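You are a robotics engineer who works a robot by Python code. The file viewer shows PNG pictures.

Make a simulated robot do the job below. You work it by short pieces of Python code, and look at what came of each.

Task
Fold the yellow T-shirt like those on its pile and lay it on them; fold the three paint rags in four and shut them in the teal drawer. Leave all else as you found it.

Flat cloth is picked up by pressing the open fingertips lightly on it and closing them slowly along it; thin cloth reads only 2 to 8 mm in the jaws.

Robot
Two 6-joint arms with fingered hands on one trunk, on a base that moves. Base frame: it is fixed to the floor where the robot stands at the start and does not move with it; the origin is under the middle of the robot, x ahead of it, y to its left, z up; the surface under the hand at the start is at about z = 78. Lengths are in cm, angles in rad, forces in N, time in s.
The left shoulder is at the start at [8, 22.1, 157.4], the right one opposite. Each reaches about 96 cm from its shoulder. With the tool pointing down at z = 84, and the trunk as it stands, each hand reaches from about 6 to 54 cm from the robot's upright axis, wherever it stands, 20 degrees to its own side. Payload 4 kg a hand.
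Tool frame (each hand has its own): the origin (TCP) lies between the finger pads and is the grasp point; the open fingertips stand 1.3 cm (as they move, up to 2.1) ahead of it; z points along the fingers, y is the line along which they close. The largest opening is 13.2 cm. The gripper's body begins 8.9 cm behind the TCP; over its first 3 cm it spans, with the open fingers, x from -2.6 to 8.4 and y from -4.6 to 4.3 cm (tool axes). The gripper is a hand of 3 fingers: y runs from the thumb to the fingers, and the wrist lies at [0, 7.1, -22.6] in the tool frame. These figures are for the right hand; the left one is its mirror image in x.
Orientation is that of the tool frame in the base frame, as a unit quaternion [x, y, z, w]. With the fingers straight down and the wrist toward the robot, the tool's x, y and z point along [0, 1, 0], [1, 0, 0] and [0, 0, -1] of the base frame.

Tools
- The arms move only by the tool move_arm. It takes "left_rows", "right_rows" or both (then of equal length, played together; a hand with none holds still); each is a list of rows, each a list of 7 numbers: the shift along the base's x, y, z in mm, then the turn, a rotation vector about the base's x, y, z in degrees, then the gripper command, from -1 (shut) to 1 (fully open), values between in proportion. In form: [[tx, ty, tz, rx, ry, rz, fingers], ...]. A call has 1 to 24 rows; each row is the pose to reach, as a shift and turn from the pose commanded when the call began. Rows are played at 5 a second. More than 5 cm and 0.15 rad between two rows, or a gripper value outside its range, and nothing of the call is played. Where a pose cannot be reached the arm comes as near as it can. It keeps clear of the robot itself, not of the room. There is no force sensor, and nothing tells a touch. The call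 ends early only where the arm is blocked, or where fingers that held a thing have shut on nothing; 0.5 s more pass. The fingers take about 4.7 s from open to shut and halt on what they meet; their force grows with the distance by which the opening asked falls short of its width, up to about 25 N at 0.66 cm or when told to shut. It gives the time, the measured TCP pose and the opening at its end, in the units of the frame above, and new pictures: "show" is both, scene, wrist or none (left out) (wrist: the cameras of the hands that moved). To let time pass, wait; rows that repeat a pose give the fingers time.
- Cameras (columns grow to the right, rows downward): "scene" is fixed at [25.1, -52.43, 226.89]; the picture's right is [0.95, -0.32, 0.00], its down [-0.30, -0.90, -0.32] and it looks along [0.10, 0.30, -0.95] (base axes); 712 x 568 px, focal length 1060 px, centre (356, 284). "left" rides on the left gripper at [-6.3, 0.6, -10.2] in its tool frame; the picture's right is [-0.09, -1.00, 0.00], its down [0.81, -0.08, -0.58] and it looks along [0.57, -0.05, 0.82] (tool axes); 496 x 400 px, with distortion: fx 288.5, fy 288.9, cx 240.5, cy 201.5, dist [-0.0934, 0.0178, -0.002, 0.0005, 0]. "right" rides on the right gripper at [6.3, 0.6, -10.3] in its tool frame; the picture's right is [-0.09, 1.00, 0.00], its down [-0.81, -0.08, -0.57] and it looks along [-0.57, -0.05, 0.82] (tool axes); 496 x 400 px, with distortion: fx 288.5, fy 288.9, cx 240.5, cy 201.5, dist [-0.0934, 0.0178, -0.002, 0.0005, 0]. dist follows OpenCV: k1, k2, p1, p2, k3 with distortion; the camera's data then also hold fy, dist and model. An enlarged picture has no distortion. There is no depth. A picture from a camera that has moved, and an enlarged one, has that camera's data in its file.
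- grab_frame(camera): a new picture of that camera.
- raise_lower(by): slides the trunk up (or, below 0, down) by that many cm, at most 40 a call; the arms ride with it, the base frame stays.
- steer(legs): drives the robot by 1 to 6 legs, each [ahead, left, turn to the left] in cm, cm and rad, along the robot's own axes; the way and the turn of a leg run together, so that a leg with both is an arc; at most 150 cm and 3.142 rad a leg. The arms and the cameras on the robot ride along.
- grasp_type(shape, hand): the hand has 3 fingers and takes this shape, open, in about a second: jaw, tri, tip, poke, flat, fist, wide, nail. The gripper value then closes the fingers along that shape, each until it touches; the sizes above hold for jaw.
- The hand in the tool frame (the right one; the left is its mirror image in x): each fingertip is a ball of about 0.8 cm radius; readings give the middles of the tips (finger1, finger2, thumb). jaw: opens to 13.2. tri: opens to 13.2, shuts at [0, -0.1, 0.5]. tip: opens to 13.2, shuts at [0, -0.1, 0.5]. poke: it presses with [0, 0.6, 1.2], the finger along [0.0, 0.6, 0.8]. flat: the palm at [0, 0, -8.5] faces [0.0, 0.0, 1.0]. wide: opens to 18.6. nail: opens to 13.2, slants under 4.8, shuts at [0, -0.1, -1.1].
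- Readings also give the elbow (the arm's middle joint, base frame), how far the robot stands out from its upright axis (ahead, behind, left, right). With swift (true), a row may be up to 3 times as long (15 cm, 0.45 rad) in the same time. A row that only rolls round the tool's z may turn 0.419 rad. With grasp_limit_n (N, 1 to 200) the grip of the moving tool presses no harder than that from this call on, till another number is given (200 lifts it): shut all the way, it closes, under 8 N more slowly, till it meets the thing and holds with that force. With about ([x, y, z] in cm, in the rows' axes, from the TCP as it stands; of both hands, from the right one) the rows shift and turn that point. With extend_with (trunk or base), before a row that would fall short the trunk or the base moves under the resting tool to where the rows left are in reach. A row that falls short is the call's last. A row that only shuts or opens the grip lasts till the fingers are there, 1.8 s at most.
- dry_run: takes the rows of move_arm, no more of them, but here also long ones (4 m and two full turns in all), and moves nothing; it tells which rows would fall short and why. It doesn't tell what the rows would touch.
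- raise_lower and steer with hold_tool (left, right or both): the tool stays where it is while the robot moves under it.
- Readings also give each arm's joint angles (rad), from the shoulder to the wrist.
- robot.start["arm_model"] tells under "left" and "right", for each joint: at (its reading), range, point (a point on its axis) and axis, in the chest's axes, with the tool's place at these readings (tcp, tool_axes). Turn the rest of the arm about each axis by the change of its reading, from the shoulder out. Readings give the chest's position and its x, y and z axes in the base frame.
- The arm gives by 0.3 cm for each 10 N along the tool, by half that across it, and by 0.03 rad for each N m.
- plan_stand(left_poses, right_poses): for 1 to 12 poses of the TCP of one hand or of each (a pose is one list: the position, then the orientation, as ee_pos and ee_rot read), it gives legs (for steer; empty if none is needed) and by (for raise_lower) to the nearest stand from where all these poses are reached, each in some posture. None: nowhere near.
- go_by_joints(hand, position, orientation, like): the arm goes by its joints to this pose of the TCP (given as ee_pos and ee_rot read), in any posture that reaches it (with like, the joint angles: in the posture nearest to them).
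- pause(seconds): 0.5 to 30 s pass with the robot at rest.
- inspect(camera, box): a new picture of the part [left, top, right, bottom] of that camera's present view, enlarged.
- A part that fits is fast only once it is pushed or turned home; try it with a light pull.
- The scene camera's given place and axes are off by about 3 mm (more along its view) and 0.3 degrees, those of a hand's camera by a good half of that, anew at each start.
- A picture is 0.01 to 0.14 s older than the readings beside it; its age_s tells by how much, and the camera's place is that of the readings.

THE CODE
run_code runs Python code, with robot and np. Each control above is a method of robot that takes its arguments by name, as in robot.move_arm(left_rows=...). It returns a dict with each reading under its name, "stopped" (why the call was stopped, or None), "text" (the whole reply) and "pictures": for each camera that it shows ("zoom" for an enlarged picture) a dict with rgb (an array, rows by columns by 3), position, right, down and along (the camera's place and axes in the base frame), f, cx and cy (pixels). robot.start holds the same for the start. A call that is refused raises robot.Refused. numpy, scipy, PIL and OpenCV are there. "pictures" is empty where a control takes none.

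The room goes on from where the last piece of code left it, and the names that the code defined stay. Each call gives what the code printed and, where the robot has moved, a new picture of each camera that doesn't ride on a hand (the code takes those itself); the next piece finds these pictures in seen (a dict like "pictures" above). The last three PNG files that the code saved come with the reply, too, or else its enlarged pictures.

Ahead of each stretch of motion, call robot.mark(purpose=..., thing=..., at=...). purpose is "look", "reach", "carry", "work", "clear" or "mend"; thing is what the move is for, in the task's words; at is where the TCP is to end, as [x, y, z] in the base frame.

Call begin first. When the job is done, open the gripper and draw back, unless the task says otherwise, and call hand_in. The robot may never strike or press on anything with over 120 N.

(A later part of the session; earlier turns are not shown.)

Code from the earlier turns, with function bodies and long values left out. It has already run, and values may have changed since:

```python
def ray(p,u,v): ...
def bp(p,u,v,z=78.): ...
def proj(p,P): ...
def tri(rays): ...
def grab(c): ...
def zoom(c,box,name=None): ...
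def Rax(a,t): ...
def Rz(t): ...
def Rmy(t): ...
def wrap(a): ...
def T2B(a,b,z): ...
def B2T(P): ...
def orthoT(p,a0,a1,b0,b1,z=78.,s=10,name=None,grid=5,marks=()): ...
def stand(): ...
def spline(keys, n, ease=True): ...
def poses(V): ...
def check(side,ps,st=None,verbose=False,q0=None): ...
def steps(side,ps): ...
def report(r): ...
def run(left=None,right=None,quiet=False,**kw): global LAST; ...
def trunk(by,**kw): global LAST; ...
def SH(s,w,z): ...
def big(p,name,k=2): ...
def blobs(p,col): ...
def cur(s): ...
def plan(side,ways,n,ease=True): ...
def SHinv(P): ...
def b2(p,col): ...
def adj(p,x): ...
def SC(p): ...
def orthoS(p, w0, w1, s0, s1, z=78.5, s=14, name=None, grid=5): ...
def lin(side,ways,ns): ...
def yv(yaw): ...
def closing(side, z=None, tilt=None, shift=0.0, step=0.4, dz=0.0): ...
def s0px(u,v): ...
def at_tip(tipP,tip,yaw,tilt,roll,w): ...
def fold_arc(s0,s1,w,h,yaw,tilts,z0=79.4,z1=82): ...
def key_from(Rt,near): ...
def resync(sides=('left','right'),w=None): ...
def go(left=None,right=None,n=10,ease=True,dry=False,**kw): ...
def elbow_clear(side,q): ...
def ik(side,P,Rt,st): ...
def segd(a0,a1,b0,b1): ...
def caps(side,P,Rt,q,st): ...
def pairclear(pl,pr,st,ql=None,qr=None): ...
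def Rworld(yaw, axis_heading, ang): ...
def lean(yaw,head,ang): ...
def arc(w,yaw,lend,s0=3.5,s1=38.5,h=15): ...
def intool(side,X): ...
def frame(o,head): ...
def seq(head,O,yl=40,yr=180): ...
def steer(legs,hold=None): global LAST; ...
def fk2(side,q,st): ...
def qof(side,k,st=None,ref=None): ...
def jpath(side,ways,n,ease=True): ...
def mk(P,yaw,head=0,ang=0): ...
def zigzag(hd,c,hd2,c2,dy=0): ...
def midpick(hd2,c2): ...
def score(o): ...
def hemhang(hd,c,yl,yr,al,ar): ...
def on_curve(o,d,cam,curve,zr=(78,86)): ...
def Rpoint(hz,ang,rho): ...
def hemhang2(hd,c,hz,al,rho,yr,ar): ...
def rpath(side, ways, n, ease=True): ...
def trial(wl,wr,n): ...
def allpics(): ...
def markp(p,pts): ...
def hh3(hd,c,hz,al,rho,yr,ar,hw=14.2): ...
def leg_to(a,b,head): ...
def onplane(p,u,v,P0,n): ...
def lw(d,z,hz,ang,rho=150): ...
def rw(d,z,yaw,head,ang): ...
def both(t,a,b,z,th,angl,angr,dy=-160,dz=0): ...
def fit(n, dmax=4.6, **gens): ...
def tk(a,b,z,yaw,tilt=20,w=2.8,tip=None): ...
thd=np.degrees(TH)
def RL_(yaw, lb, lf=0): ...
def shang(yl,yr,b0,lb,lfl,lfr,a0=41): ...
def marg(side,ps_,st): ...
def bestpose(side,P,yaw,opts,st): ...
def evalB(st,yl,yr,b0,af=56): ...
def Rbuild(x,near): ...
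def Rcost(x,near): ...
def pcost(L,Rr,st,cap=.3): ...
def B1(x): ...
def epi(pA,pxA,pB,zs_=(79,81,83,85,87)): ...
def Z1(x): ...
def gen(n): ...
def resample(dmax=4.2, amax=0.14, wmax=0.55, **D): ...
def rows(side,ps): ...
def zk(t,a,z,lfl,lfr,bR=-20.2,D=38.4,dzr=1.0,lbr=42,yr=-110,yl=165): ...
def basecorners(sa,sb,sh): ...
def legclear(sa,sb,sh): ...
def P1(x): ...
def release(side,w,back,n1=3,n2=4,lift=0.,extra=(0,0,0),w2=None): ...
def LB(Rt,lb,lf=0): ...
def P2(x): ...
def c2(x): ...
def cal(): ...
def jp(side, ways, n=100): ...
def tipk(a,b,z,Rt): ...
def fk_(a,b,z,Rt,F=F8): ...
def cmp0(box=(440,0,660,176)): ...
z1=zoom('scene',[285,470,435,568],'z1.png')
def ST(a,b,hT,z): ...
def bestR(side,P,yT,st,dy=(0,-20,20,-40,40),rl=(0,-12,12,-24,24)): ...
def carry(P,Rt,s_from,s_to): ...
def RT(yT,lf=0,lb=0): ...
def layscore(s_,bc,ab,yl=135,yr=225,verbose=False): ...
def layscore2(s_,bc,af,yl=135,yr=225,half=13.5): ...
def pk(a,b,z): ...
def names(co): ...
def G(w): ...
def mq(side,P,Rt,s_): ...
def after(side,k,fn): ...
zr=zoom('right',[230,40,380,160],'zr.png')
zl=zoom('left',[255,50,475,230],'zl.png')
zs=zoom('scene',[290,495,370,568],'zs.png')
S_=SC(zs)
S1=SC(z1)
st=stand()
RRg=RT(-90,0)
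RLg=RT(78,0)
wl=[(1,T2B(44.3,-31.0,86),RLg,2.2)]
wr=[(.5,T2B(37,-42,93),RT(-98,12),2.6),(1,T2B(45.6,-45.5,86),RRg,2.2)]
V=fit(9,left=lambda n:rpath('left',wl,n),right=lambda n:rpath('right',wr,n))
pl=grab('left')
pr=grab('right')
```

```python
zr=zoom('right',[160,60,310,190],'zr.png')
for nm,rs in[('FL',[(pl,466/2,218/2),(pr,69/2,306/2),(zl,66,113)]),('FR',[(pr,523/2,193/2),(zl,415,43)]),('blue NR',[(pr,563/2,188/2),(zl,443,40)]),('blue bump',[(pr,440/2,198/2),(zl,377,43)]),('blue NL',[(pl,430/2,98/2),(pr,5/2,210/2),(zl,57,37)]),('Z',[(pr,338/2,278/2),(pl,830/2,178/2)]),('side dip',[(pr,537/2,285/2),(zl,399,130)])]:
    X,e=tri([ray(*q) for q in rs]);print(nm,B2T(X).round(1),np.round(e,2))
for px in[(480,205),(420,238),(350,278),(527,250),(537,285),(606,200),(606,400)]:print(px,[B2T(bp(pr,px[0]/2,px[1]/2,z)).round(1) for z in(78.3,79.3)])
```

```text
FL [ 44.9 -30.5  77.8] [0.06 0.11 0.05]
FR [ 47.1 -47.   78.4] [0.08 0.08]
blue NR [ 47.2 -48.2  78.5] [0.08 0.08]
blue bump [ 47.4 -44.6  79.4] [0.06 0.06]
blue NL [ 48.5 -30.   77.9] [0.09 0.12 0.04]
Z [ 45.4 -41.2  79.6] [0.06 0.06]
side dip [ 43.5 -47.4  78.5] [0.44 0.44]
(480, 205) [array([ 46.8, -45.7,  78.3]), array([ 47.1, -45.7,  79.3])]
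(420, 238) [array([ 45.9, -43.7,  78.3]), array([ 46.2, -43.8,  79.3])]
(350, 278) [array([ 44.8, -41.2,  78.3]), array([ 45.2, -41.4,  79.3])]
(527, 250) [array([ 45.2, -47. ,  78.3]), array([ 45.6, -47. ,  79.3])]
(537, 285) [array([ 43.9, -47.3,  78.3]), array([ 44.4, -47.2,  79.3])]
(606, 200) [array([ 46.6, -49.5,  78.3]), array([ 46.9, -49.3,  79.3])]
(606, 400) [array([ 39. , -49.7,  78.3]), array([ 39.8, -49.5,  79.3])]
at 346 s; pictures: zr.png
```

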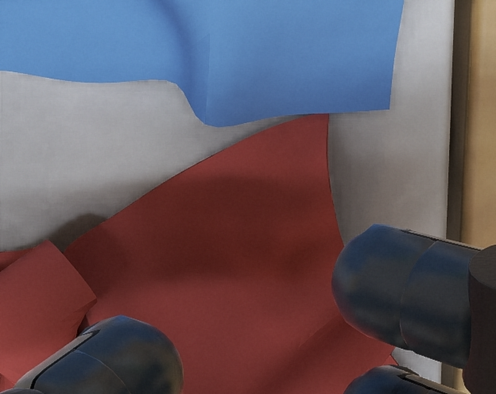

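```python
kl=[*T2B(43.65,-32.65,79.15),87+thd,1.8,0,2.1];kr=[*T2B(44.5,-44.85,79.15),-80+thd,1.8,0,2.1]
def down(side,k,n=6):
    k1=np.array(k,float);k1[2]+=2.2
    return plan(side,[(.6,k1),(1,k)],n)
VL=down('left',kl);VR=down('right',kr)
VL=np.vstack([VL,after('left',VL[-1],lambda:closing('left',step=.35))]);VR=np.vstack([VR,after('right',VR[-1],lambda:closing('right',step=.35))])
print(pairclear(poses(VL),poses(VR),st))
r=go(VL,VR)
pl=grab('left');big(pl,'l.png');pr=grab('right');big(pr,'r.png')
```

```text
((0.6, 3, 'f2', 'f2'), 0.63, 0.2)
left margin,jump (0.63, 0.09) step [1.88, 0.074]
right margin,jump (0.2, 0.09) step [1.8, 0.082]
t 349.6 stopped None stand (-4.87, -10.34, -0.405, 147.99)
  left [ 35.8  -41.06  79.26] T [ 43.7 -32.6  79.3] err [0.04 0.08 0.11] [-0.   0.4 -0.2] w 0.66 [[-1.19, 0.66, 0.3], [1.22, 0.54, 0.3], [-0.01, -0.46, 0.09]] q [-0.602, 0.377, 0.0, 0.934, 0.614, -0.923, 2.03]
  right [ 34.1  -53.24  79.25] T [ 44.6 -44.8  79.2] err [0.08 0.   0.1 ] [-0.1  0.2  0. ] w 0.79 [[1.21, 0.62, 0.3], [-1.14, 0.73, 0.34], [0.08, -0.59, 0.13]] q [0.166, 0.318, 0.0, 1.026, 0.562, -1.7, 1.009]
at 350 s; pictures: scene, l.png, r.png
```

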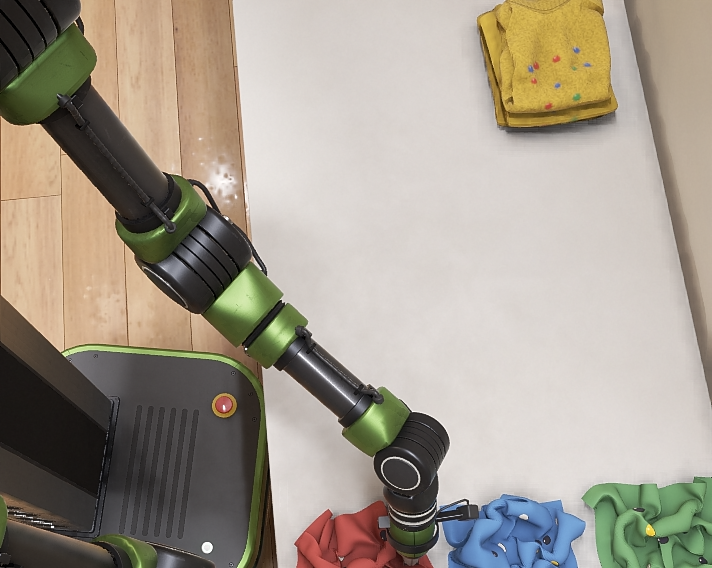

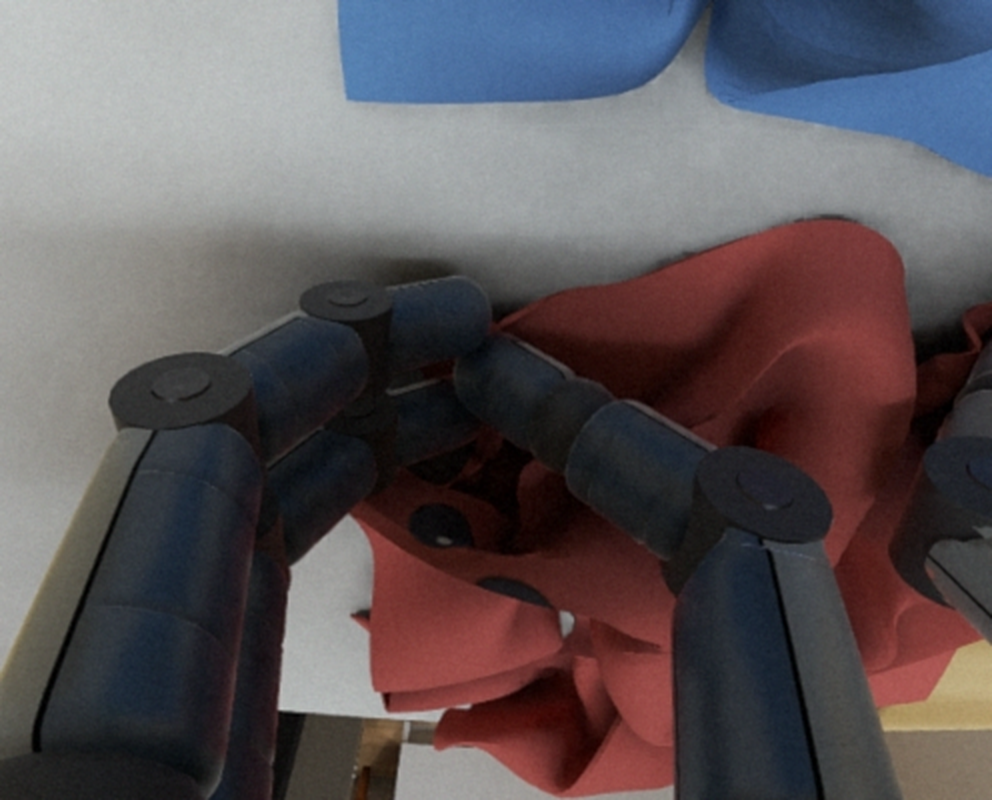

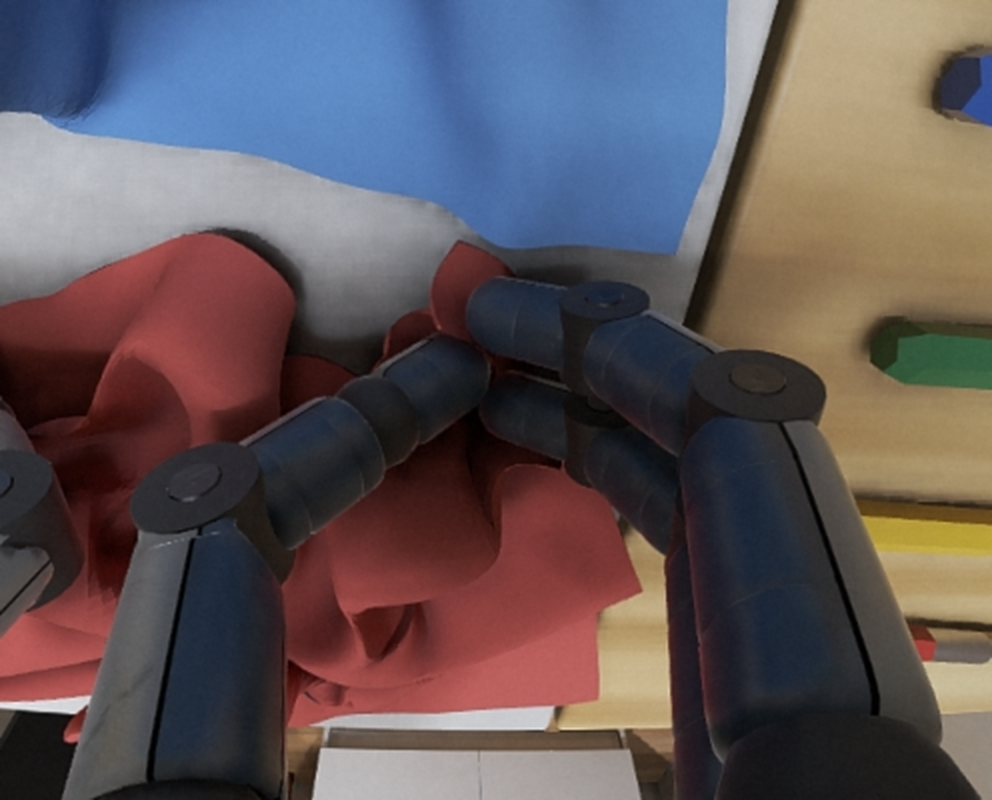

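```python
wl=[(.35,T2B(43.5,-30.5,84),RT(87,3),0),(1,T2B(44,-16,97),RT(90,15),0)];wr=[(.35,T2B(44,-44,84),RT(-84,4),0),(1,T2B(44,-35,97),RT(-92,20),0)]
V=fit(9,left=lambda n:rpath('left',wl,n),right=lambda n:rpath('right',wr,n))
robot.mark(purpose='work',thing='red paint rag (lift and spread it)',at=[float(x) for x in T2B(60,-19,111)])
r=go(V['left'],V['right'])
pl=grab('left');big(pl,'l.png');pr=grab('right');big(pr,'r.png')
```

```text
left margin,jump (0.52, 0.15) step [4.39, 0.042]
right margin,jump (0.22, 0.13) step [3.5, 0.06]
t 352.2 stopped None stand (-4.87, -10.34, -0.405, 147.99)
  left [ 39.66 -24.87  97.1 ] T [ 44.  -15.9  97.1] err [0.03 0.07 0.1 ] [ 0.1  0.3 -0.3] w 0.48 [[-1.19, 0.66, 0.3], [1.2, 0.23, 0.25], [-0.01, -0.27, -0.09]] q [-0.363, -0.082, 0.0, 2.018, 0.473, -1.363, 2.068]
  right [ 35.71 -43.42  96.98] T [ 44.1 -34.9  97. ] err [ 0.1   0.09 -0.02] [-0.1  0.5 -0.2] w 0.68 [[1.21, 0.62, 0.3], [-1.14, 0.73, 0.34], [0.08, -0.59, 0.13]] q [0.021, -0.031, 0.0, 1.944, 0.759, -1.679, 1.445]
at 353 s; pictures: scene, l.png, r.png
```

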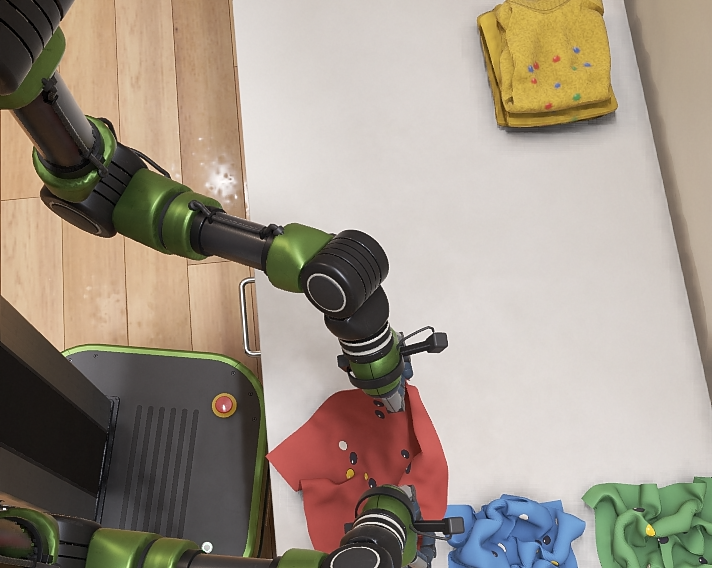

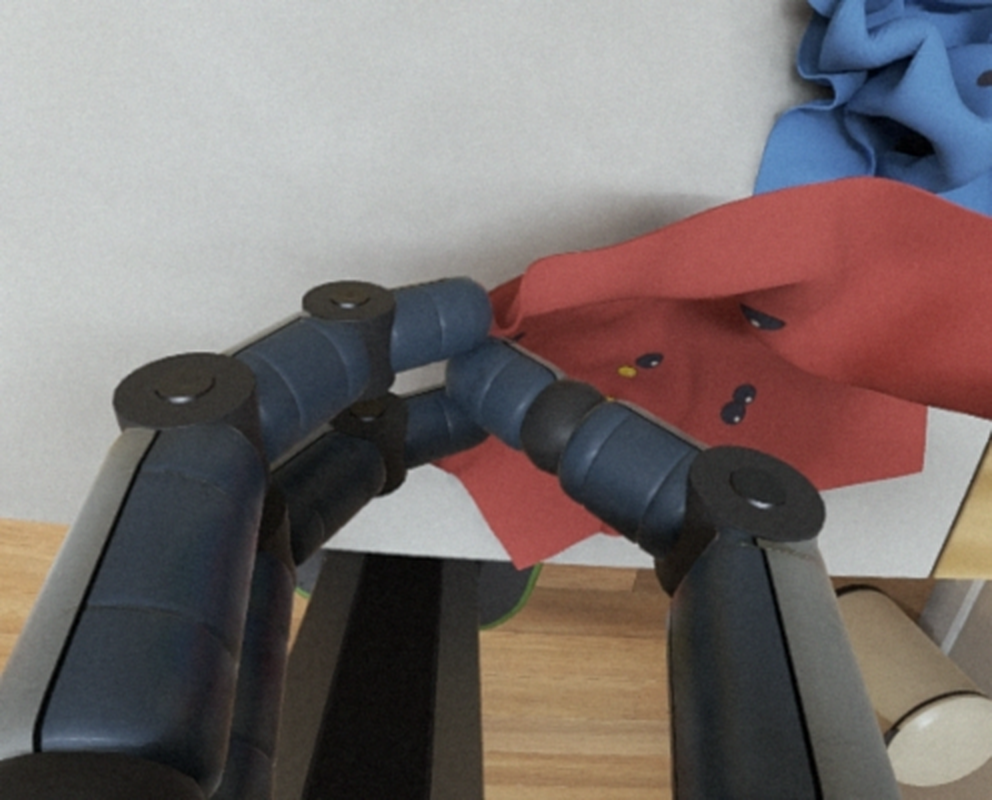

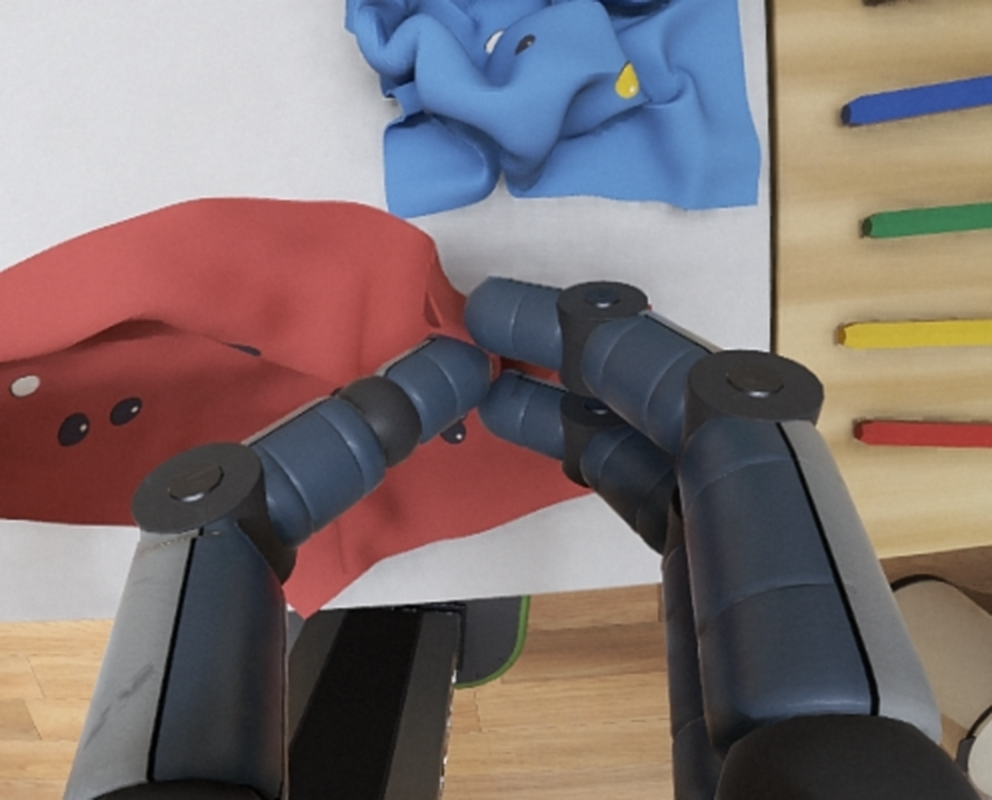

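```python
zs=zoom('scene',[255,370,475,568],'zs.png');ps=grab('scene');S_=SC(zs)
for nm,rs in[('NL',[(pl,522/2,570/2),(pr,304/2,618/2)])]:
    X,e=tri([ray(*q) for q in rs]);print(nm,B2T(X).round(1),np.round(e,2))
print('NR',B2T(bp(pl,921/2,470/2,78.3)).round(1))
# top edge: curve seen from both hand cameras
cl=np.array([(520,290),(527,268),(545,257),(600,247),(660,232),(720,206),(790,186),(870,177),(930,190),(990,217)])/2
cr=np.array([(0,272),(60,243),(130,215),(200,198),(280,200),(350,202),(400,215),(428,235),(440,265),(467,295)])/2
def dens(c,n=200):
    s=np.r_[0,np.cumsum(np.linalg.norm(np.diff(c,axis=0),axis=1))];t=np.linspace(0,s[-1],n);return np.stack([np.interp(t,s,c[:,0]),np.interp(t,s,c[:,1])],1)
for nm,cam,c in(('L',pl,cl),('R',pr,cr)):
    for z in(93,95):print(nm,z,[B2T(bp(cam,*p,z)).round(1)[:2].tolist() for p in c])
```

```text
NL [ 25.4 -20.6  78.3] [0.09 0.09]
NR [ 33.9 -45.2  78.3]
L 93 [[45.1, -17.0], [45.7, -17.1], [46.0, -17.5], [46.4, -19.0], [46.9, -20.5], [47.8, -22.0], [48.5, -23.8], [49.0, -26.1], [48.9, -27.9], [48.4, -30.0]]
L 95 [[45.4, -16.8], [45.9, -16.9], [46.2, -17.3], [46.5, -18.5], [47.0, -19.9], [47.7, -21.2], [48.4, -22.8], [48.8, -24.7], [48.7, -26.3], [48.3, -28.2]]
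R 93 [[47.7, -21.0], [48.2, -23.2], [48.6, -25.6], [48.8, -27.7], [48.4, -29.9], [48.1, -31.8], [47.6, -33.1], [47.0, -33.8], [46.1, -34.0], [45.3, -34.6]]
R 95 [[47.6, -22.9], [48.0, -24.8], [48.4, -26.9], [48.5, -28.8], [48.1, -30.7], [47.9, -32.3], [47.4, -33.4], [46.9, -34.0], [46.2, -34.2], [45.4, -34.7]]
at 353 s; pictures: zs.png
```

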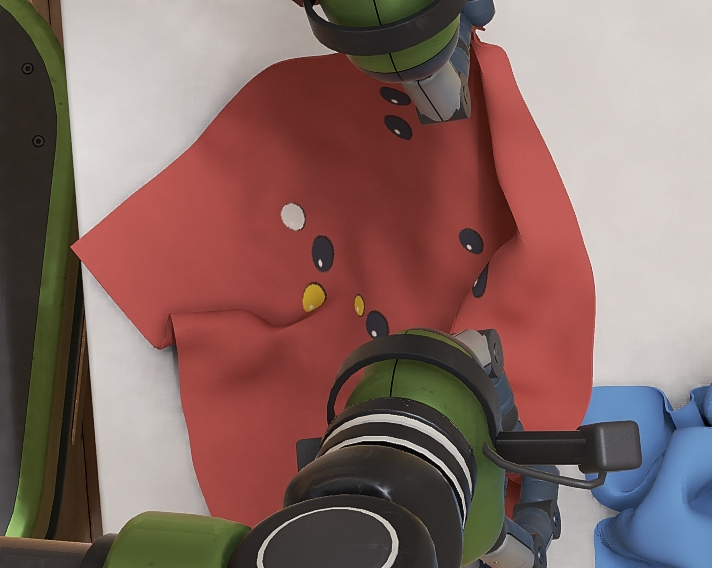

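```python
st=stand()
for bc in(-4,1):
  for a,z in[(46,104),(58,97),(66,92),(57,89),(49,80.5)]:
    print(bc,a,z,'R',[(y,[mq('right',T2B(a,bc-11.8,z),RT(y,lf),st)[0] for lf in(15,30,45,60)]) for y in(-90,)],'L',[(y,[mq('left',T2B(a,bc+11.8,z),RT(y,lf),st)[0] for lf in(15,30,45,60)]) for y in(90,70)])
```

```text
-4 46 104 R [(-90, [0.37, 0.49, 0.45, 0.47])] L [(90, [0.08, 0.22, -0.06, -0.23]), (70, [-0.14, 0.09, 0.04, -0.17])]
-4 58 97 R [(-90, [0.6, 0.81, 0.73, 0.62])] L [(90, [0.3, 0.51, 0.44, 0.28]), (70, [0.09, 0.3, 0.53, 0.33])]
-4 66 92 R [(-90, [0.48, 0.75, 0.85, 0.82])] L [(90, [0.48, 0.67, 0.82, 0.68]), (70, [0.29, 0.47, 0.7, 0.72])]
-4 57 89 R [(-90, [0.77, 0.88, 0.72, 0.63])] L [(90, [0.47, 0.61, 0.41, 0.3]), (70, [0.26, 0.47, 0.48, 0.32])]
-4 49 80.5 R [(-90, [0.82, 0.64, 0.55, 0.53])] L [(90, [0.53, 0.31, 0.17, 0.13]), (70, [0.42, 0.39, 0.21, 0.12])]
1 46 104 R [(-90, [0.43, 0.54, 0.5, 0.5])] L [(90, [-0.01, 0.2, -0.0, -0.2]), (70, [-0.22, -0.01, 0.1, -0.15])]
1 58 97 R [(-90, [0.67, 0.87, 0.75, 0.64])] L [(90, [0.23, 0.43, 0.5, 0.33]), (70, [0.04, 0.23, 0.46, 0.38])]
1 66 92 R [(-90, [0.37, 0.67, 0.78, 0.75])] L [(90, [0.43, 0.6, 0.79, 0.74]), (70, [0.25, 0.41, 0.63, 0.77])]
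1 57 89 R [(-90, [0.83, 0.89, 0.74, 0.66])] L [(90, [0.39, 0.58, 0.47, 0.36]), (70, [0.2, 0.4, 0.53, 0.38])]
1 49 80.5 R [(-90, [0.84, 0.67, 0.58, 0.55])] L [(90, [0.52, 0.37, 0.23, 0.2]), (70, [0.34, 0.44, 0.26, 0.18])]
at 353 s; pictures: none, as the robot has not moved
```

```python
def two(ways,n,yl=90,yr=-90,w=0,dmax=4.4):
    # ways: (t,a,bc,z,half,lf[,da]) for both hands side by side; da: left's lead in depth
    f=lambda sg,y:[(q[0],T2B(q[1]+sg*(q[6] if len(q)>6 else 0),q[2]+sg*q[4],q[3]),RT(y,q[5]),w) for q in ways]
    return fit(n,dmax=dmax,left=lambda n:rpath('left',f(1,yl),n),right=lambda n:rpath('right',f(-1,yr),n))
V=two([(.5,44,-11,102,11.3,24),(.8,45.5,-2.5,104,11.7,26),(1,49,-1,104,11.8,28)],12)
r=go(V['left'],V['right'])
pl=grab('left');big(pl,'l.png');pr=grab('right');big(pr,'r.png');zs=zoom('scene',[280,170,560,400],'zs.png')
```

```text
left margin,jump (0.22, 0.14) step [3.57, 0.031]
right margin,jump (0.33, 0.09) step [3.26, 0.017]
t 356.2 stopped None stand (-4.86, -10.34, -0.405, 147.99)
  left [ 50.24   0.28 104.02] T [ 49.   10.9 104. ] err [0.06 0.08 0.02] [ 0.3  0.4 -0.3] w 0.24 [[-1.2, 0.54, 0.36], [1.25, 0.25, 0.2], [0.04, -0.11, -0.16]] q [0.482, -0.131, 0.0, 2.225, 0.82, -1.778, 1.408]
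  right [ 45.28 -22.84 103.92] T [ 49.1 -12.8 103.9] err [ 0.09  0.03 -0.08] [-0.1  0.3 -0.1] w 0.68 [[1.21, 0.62, 0.3], [-1.26, 0.62, 0.33], [0.08, -0.59, 0.13]] q [-0.559, 0.12, 0.0, 1.943, 0.499, -1.395, 1.841]
at 356 s; pictures: scene, l.png, r.png, zs.png
```

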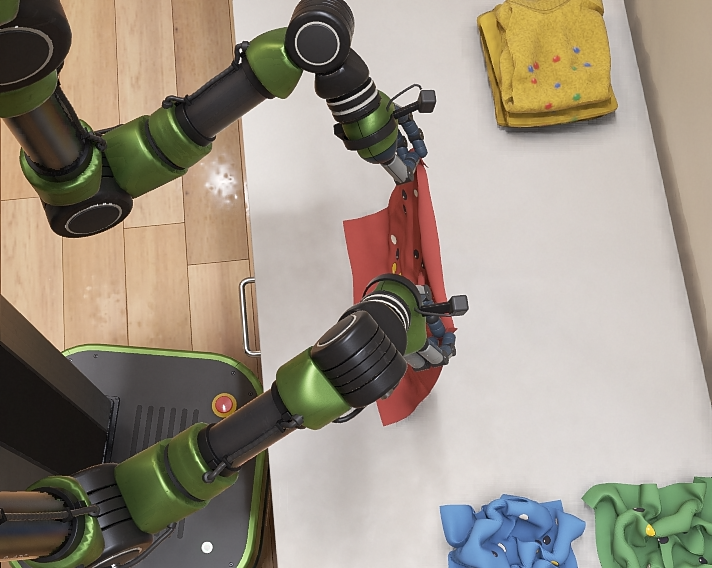

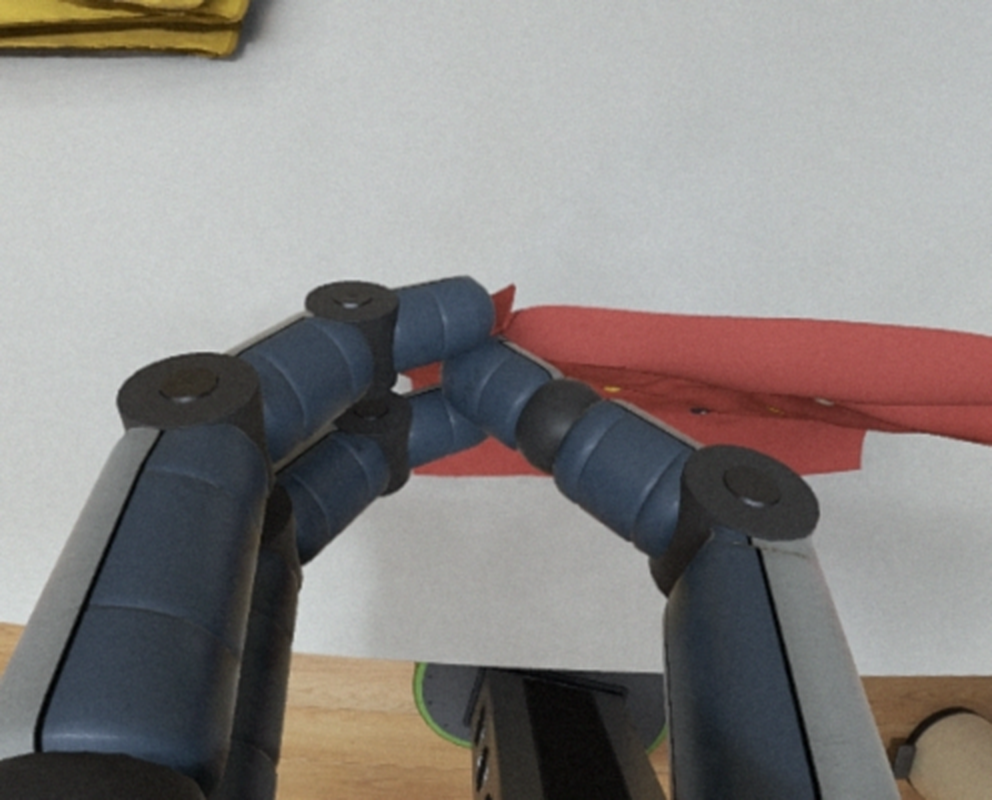

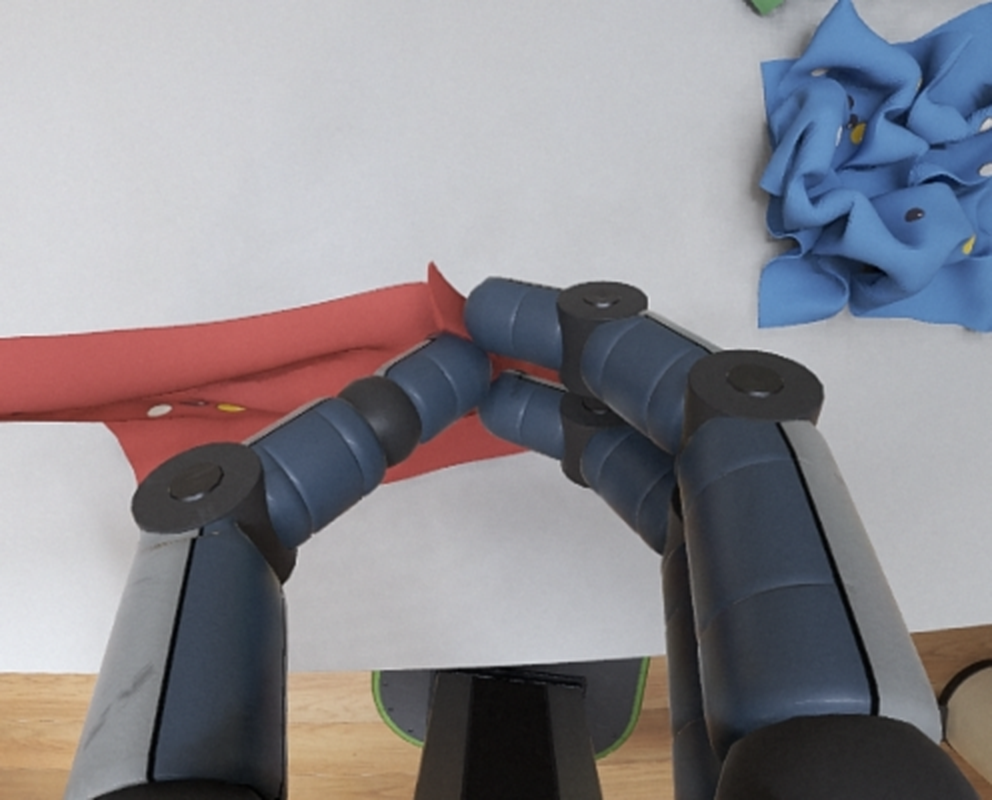

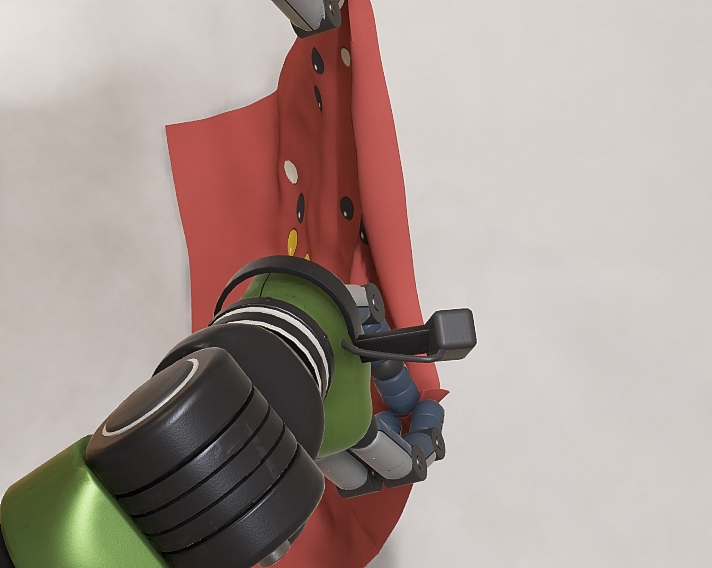

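```python
ps=grab('scene');S_=SC(zs);SP=SC(ps)
NLc=B2T(bp(S_,165,125,78.2));NRc=B2T(bp(SP,384,426,78.2));print(NLc.round(1),NRc.round(1),np.linalg.norm(NLc-NRc))
print(B2T(bp(pl,415/2,475/2,78.2)).round(1),B2T(bp(pl,860/2,469/2,78.2)).round(1))
print('lift-off',B2T(bp(S_,276,92,78.6)).round(1),B2T(bp(pl,866/2,431/2,78.6)).round(1),B2T(bp(pr,105/2,423/2,78.6)).round(1))
for nm,rs in[('R tip',[(pr,431/2,262/2),(S_,449,391)]),('L tip',[(pl,514/2,284/2),(SP,427,166)])]:
    X,e=tri([ray(*q) for q in rs]);print(nm,B2T(X).round(1),np.round(e,2))
z4=zoom('scene',[370,130,450,200],'z4.png');z5=zoom('scene',[360,320,480,430],'z5.png')
```

```text
[40.1 13.6 78.2] [ 42.5 -18.1  78.2] 31.845734037528135
[39.8 13.6 78.2] [ 42.2 -18.   78.2]
lift-off [47.  14.8 78.6] [ 45.  -17.7  78.6] [45.7 15.  78.6]
R tip [ 51.5 -11.9 103.1] [0.14 0.14]
L tip [ 50.9  10.2 102.4] [0.02 0.02]
at 356 s; pictures: z4.png, z5.png
```

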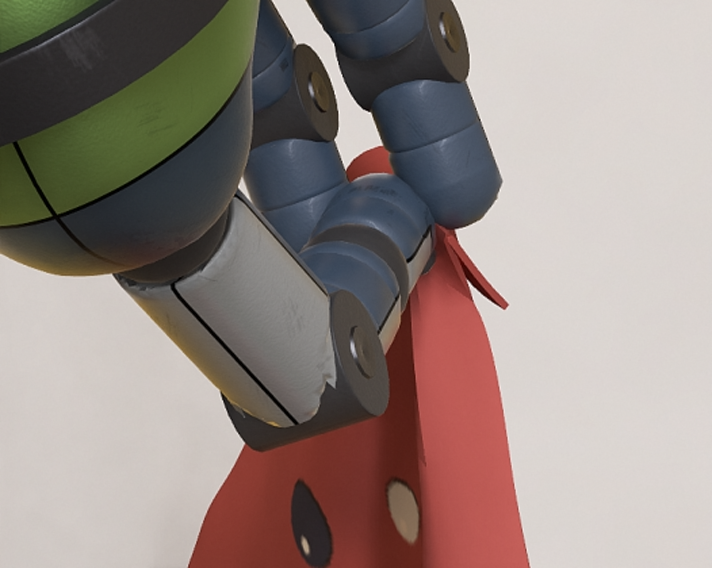

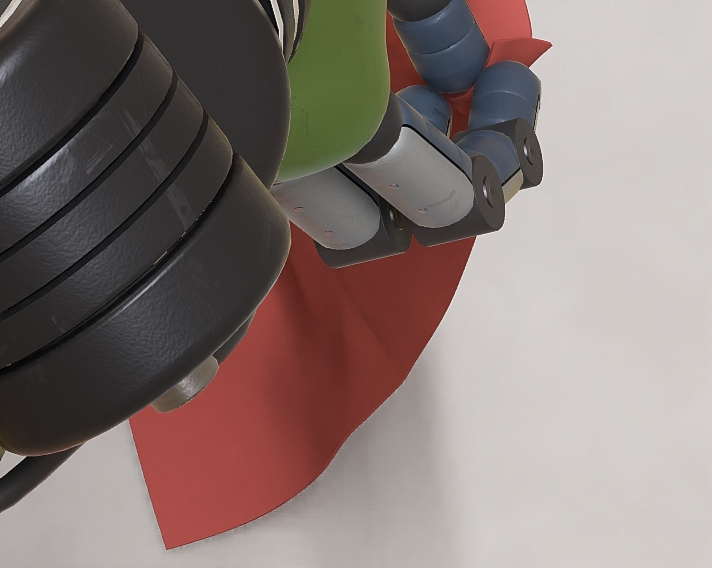

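```python
V=two([(.22,57,-1,101.5,11.8,28),(.42,64.5,-1,96,11.8,28),(.52,66,-1,93,11.8,30),(.66,62,-1,92,11.8,36),(.83,57,-1,89.3,11.8,44),(1,53.3,-1,85.7,11.8,52)],16)
robot.mark(purpose='work',thing='red paint rag (first fold)',at=[float(x) for x in T2B(50,-13,80.3)])
r=go(V['left'],V['right'])
pl=grab('left');big(pl,'l.png');pr=grab('right');big(pr,'r.png');zs=zoom('scene',[330,170,630,440],'zs.png')
```

```text
left margin,jump (0.24, 0.14) step [3.63, 0.059]
right margin,jump (0.6, 0.17) step [3.63, 0.059]
t 360.9 stopped None stand (-4.87, -10.34, -0.405, 147.99)
  left [54.37 -0.67 85.74] T [53.3 10.8 85.7] err [-0.01  0.04  0.04] [ 0.2  0.6 -0.1] w 0.22 [[-1.2, 0.54, 0.36], [1.25, 0.25, 0.2], [0.04, -0.11, -0.16]] q [0.513, -0.236, 0.0, 1.599, 1.115, -1.096, 0.489]
  right [ 49.46 -23.72  85.69] T [ 53.4 -12.7  85.7] err [ 0.07  0.05 -0.01] [-0.   0.2 -0.2] w 0.68 [[1.21, 0.62, 0.3], [-1.26, 0.62, 0.33], [0.08, -0.59, 0.13]] q [-0.586, 0.03, 0.0, 1.33, 0.883, -0.483, 1.005]
at 361 s; pictures: scene, l.png, r.png, zs.png
```

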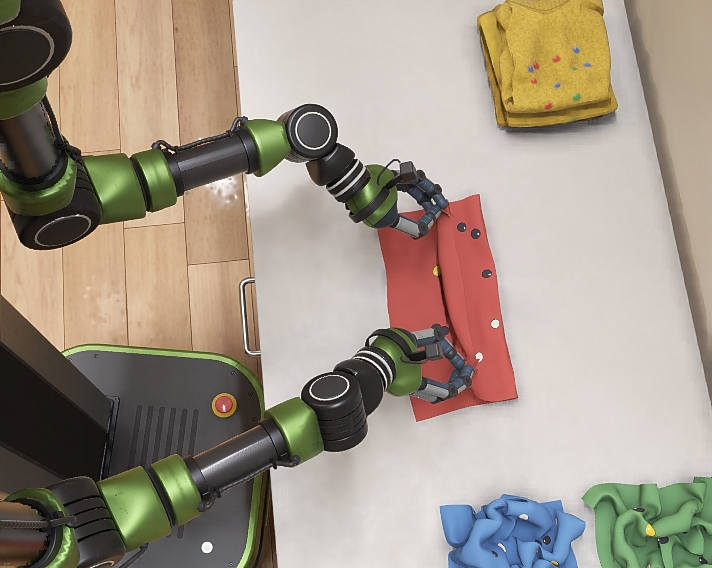

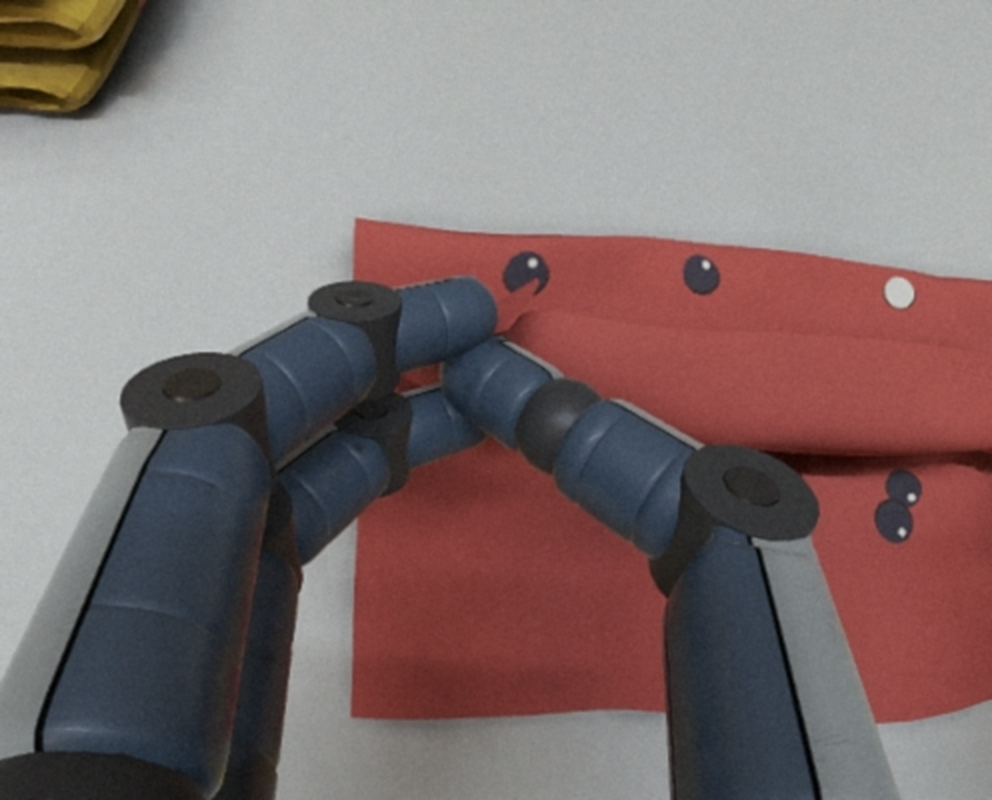

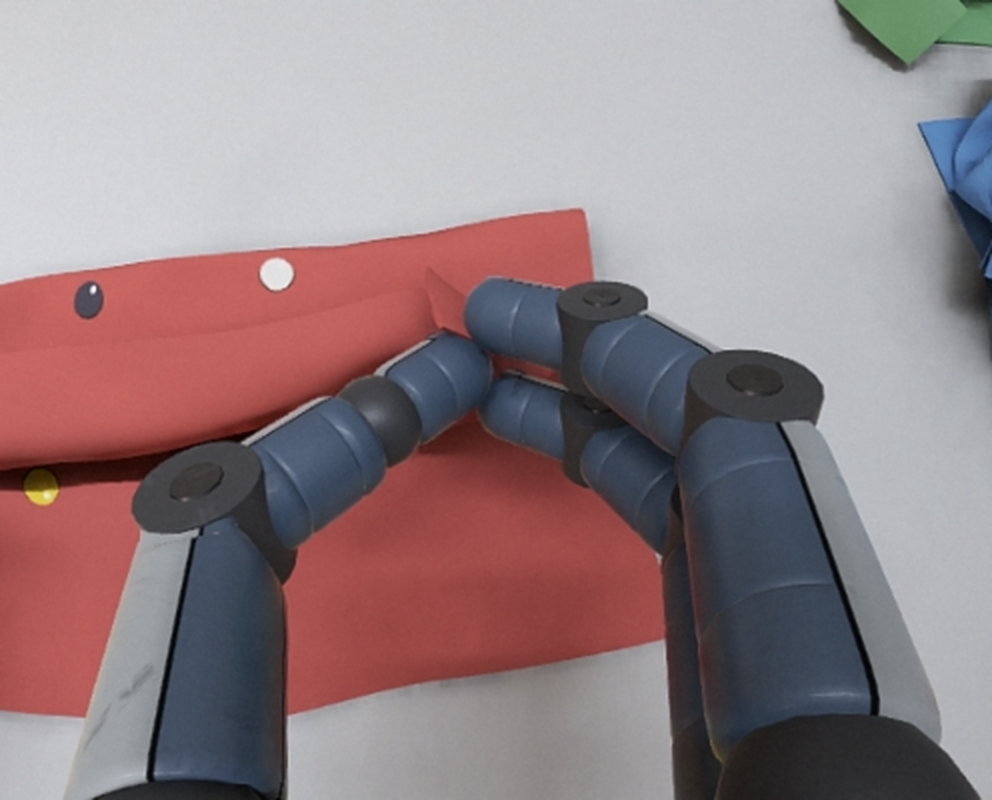

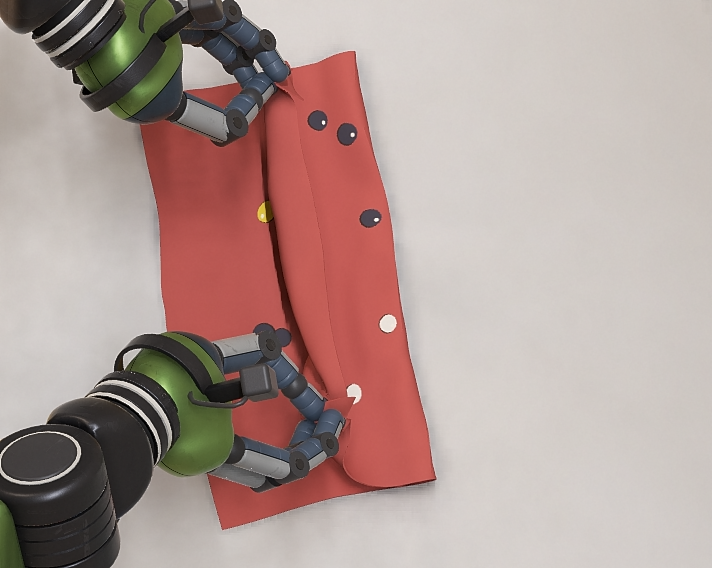

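```python
S_=SC(zs)
for nm,c,px,z in[('NL',pl,(176,358.5),78.2),('foldL',pl,(178,109),78.7),('foldL',S_,(354,51),78.7),('NR',S_,(221,529),78.2),('foldR',S_,(436,481),78.7),('foldR',pr,(291.5,104.5),78.7),('edge mid',S_,(161,260),78.2),('fold mid',S_,(396,260),78.7),('edge R',pr,(330,320),78.2)]:print(nm,B2T(bp(c,*px,z)).round(1))
for nm,rs in[('cuff edge',[(S_,322,240),(pl,760/2,327/2)]),('cuff fold',[(S_,275,245),(pl,860/2,453/2)])]:
    X,e=tri([ray(*q) for q in rs]);print(nm,B2T(X).round(1),np.round(e,2))
```

```text
NL [44.7 13.7 78.2]
foldL [61.3 15.4 78.7]
foldL [61.1 15.4 78.7]
NR [ 47.1 -18.   78.2]
foldR [ 61.9 -16.5  78.7]
foldR [ 61.8 -16.6  78.7]
edge mid [45.4  1.4 78.2]
fold mid [61.6 -0.6 78.7]
edge R [ 46.9 -17.3  78.2]
cuff edge [57.   1.1 80.2] [0.55 0.55]
cuff fold [52.9  0.1 82.8] [0.05 0.05]
at 361 s; pictures: none, as the robot has not moved
```

```python
wl=[(.55,T2B(47.5,10.2,83.3),RT(92,56),0),(1,T2B(45.6,9.9,80.7),RT(94,58),0)]
wr=[(.55,T2B(48.8,-13.7,83.3),RT(-88,56),0),(1,T2B(47.3,-14.0,80.7),RT(-86,58),0)]
r=go(rpath('left',wl,7),rpath('right',wr,7))
pl=grab('left');big(pl,'l.png');pr=grab('right');big(pr,'r.png');zs=zoom('scene',[300,180,600,440],'zs.png')
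```

```text
left margin,jump (-0.01, 0.09) step [2.14, 0.027]
right margin,jump (0.51, 0.13) step [1.77, 0.027]
Traceback (most recent call last):
  File "code237", line 4, in <module>
    r=go(rpath('left',wl,7),rpath('right',wr,7))
  File "code35", line 20, in go
    assert ok or force,'kinematics'
           ^^^^^^^^^^^
AssertionError: kinematics
at 361 s; pictures: scene
```

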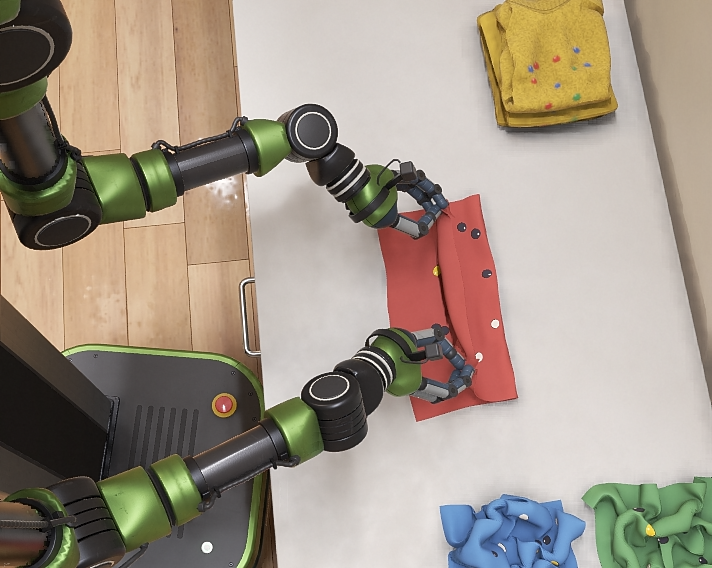

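```python
print([(lb,lf,mq('left',T2B(45.6,9.9,80.7),RT(94,lf,lb),st)[0]) for lb in(0,-10,-18) for lf in(45,52,58)])
wl=[(.55,T2B(47.5,10.2,83.3),RT(92,52,-7),0),(1,T2B(45.6,10.0,80.7),RT(94,52,-12),0)]
r=go(rpath('left',wl,7),rpath('right',wr,7))
pl=grab('left');big(pl,'l.png');pr=grab('right');big(pr,'r.png');zs=zoom('scene',[300,180,600,440],'zs.png')
```

```text
[(0, 45, 0.03), (0, 52, 0.0), (0, 58, 0.0), (-10, 45, 0.14), (-10, 52, 0.12), (-10, 58, 0.13), (-18, 45, 0.26), (-18, 52, 0.25), (-18, 58, 0.26)]
left margin,jump (0.1, 0.06) step [2.14, 0.047]
right margin,jump (0.51, 0.13) step [1.77, 0.027]
t 362.7 stopped None stand (-4.86, -10.34, -0.405, 147.99)
  left [46.74  0.2  80.81] T [45.6 10.1 80.8] err [0.06 0.06 0.11] [ 0.2  0.4 -0.2] w 0.22 [[-1.2, 0.54, 0.36], [1.25, 0.25, 0.2], [0.04, -0.11, -0.16]] q [0.749, -0.284, 0.0, 1.412, 1.314, -1.367, 0.236]
  right [ 43.32 -23.65  80.75] T [ 47.3 -14.   80.8] err [0.05 0.03 0.05] [ 0.   0.2 -0.2] w 0.68 [[1.21, 0.62, 0.3], [-1.26, 0.62, 0.33], [0.08, -0.59, 0.13]] q [-0.639, -0.084, 0.0, 1.244, 1.333, -0.321, 0.426]
at 363 s; pictures: scene, l.png, r.png, zs.png
```

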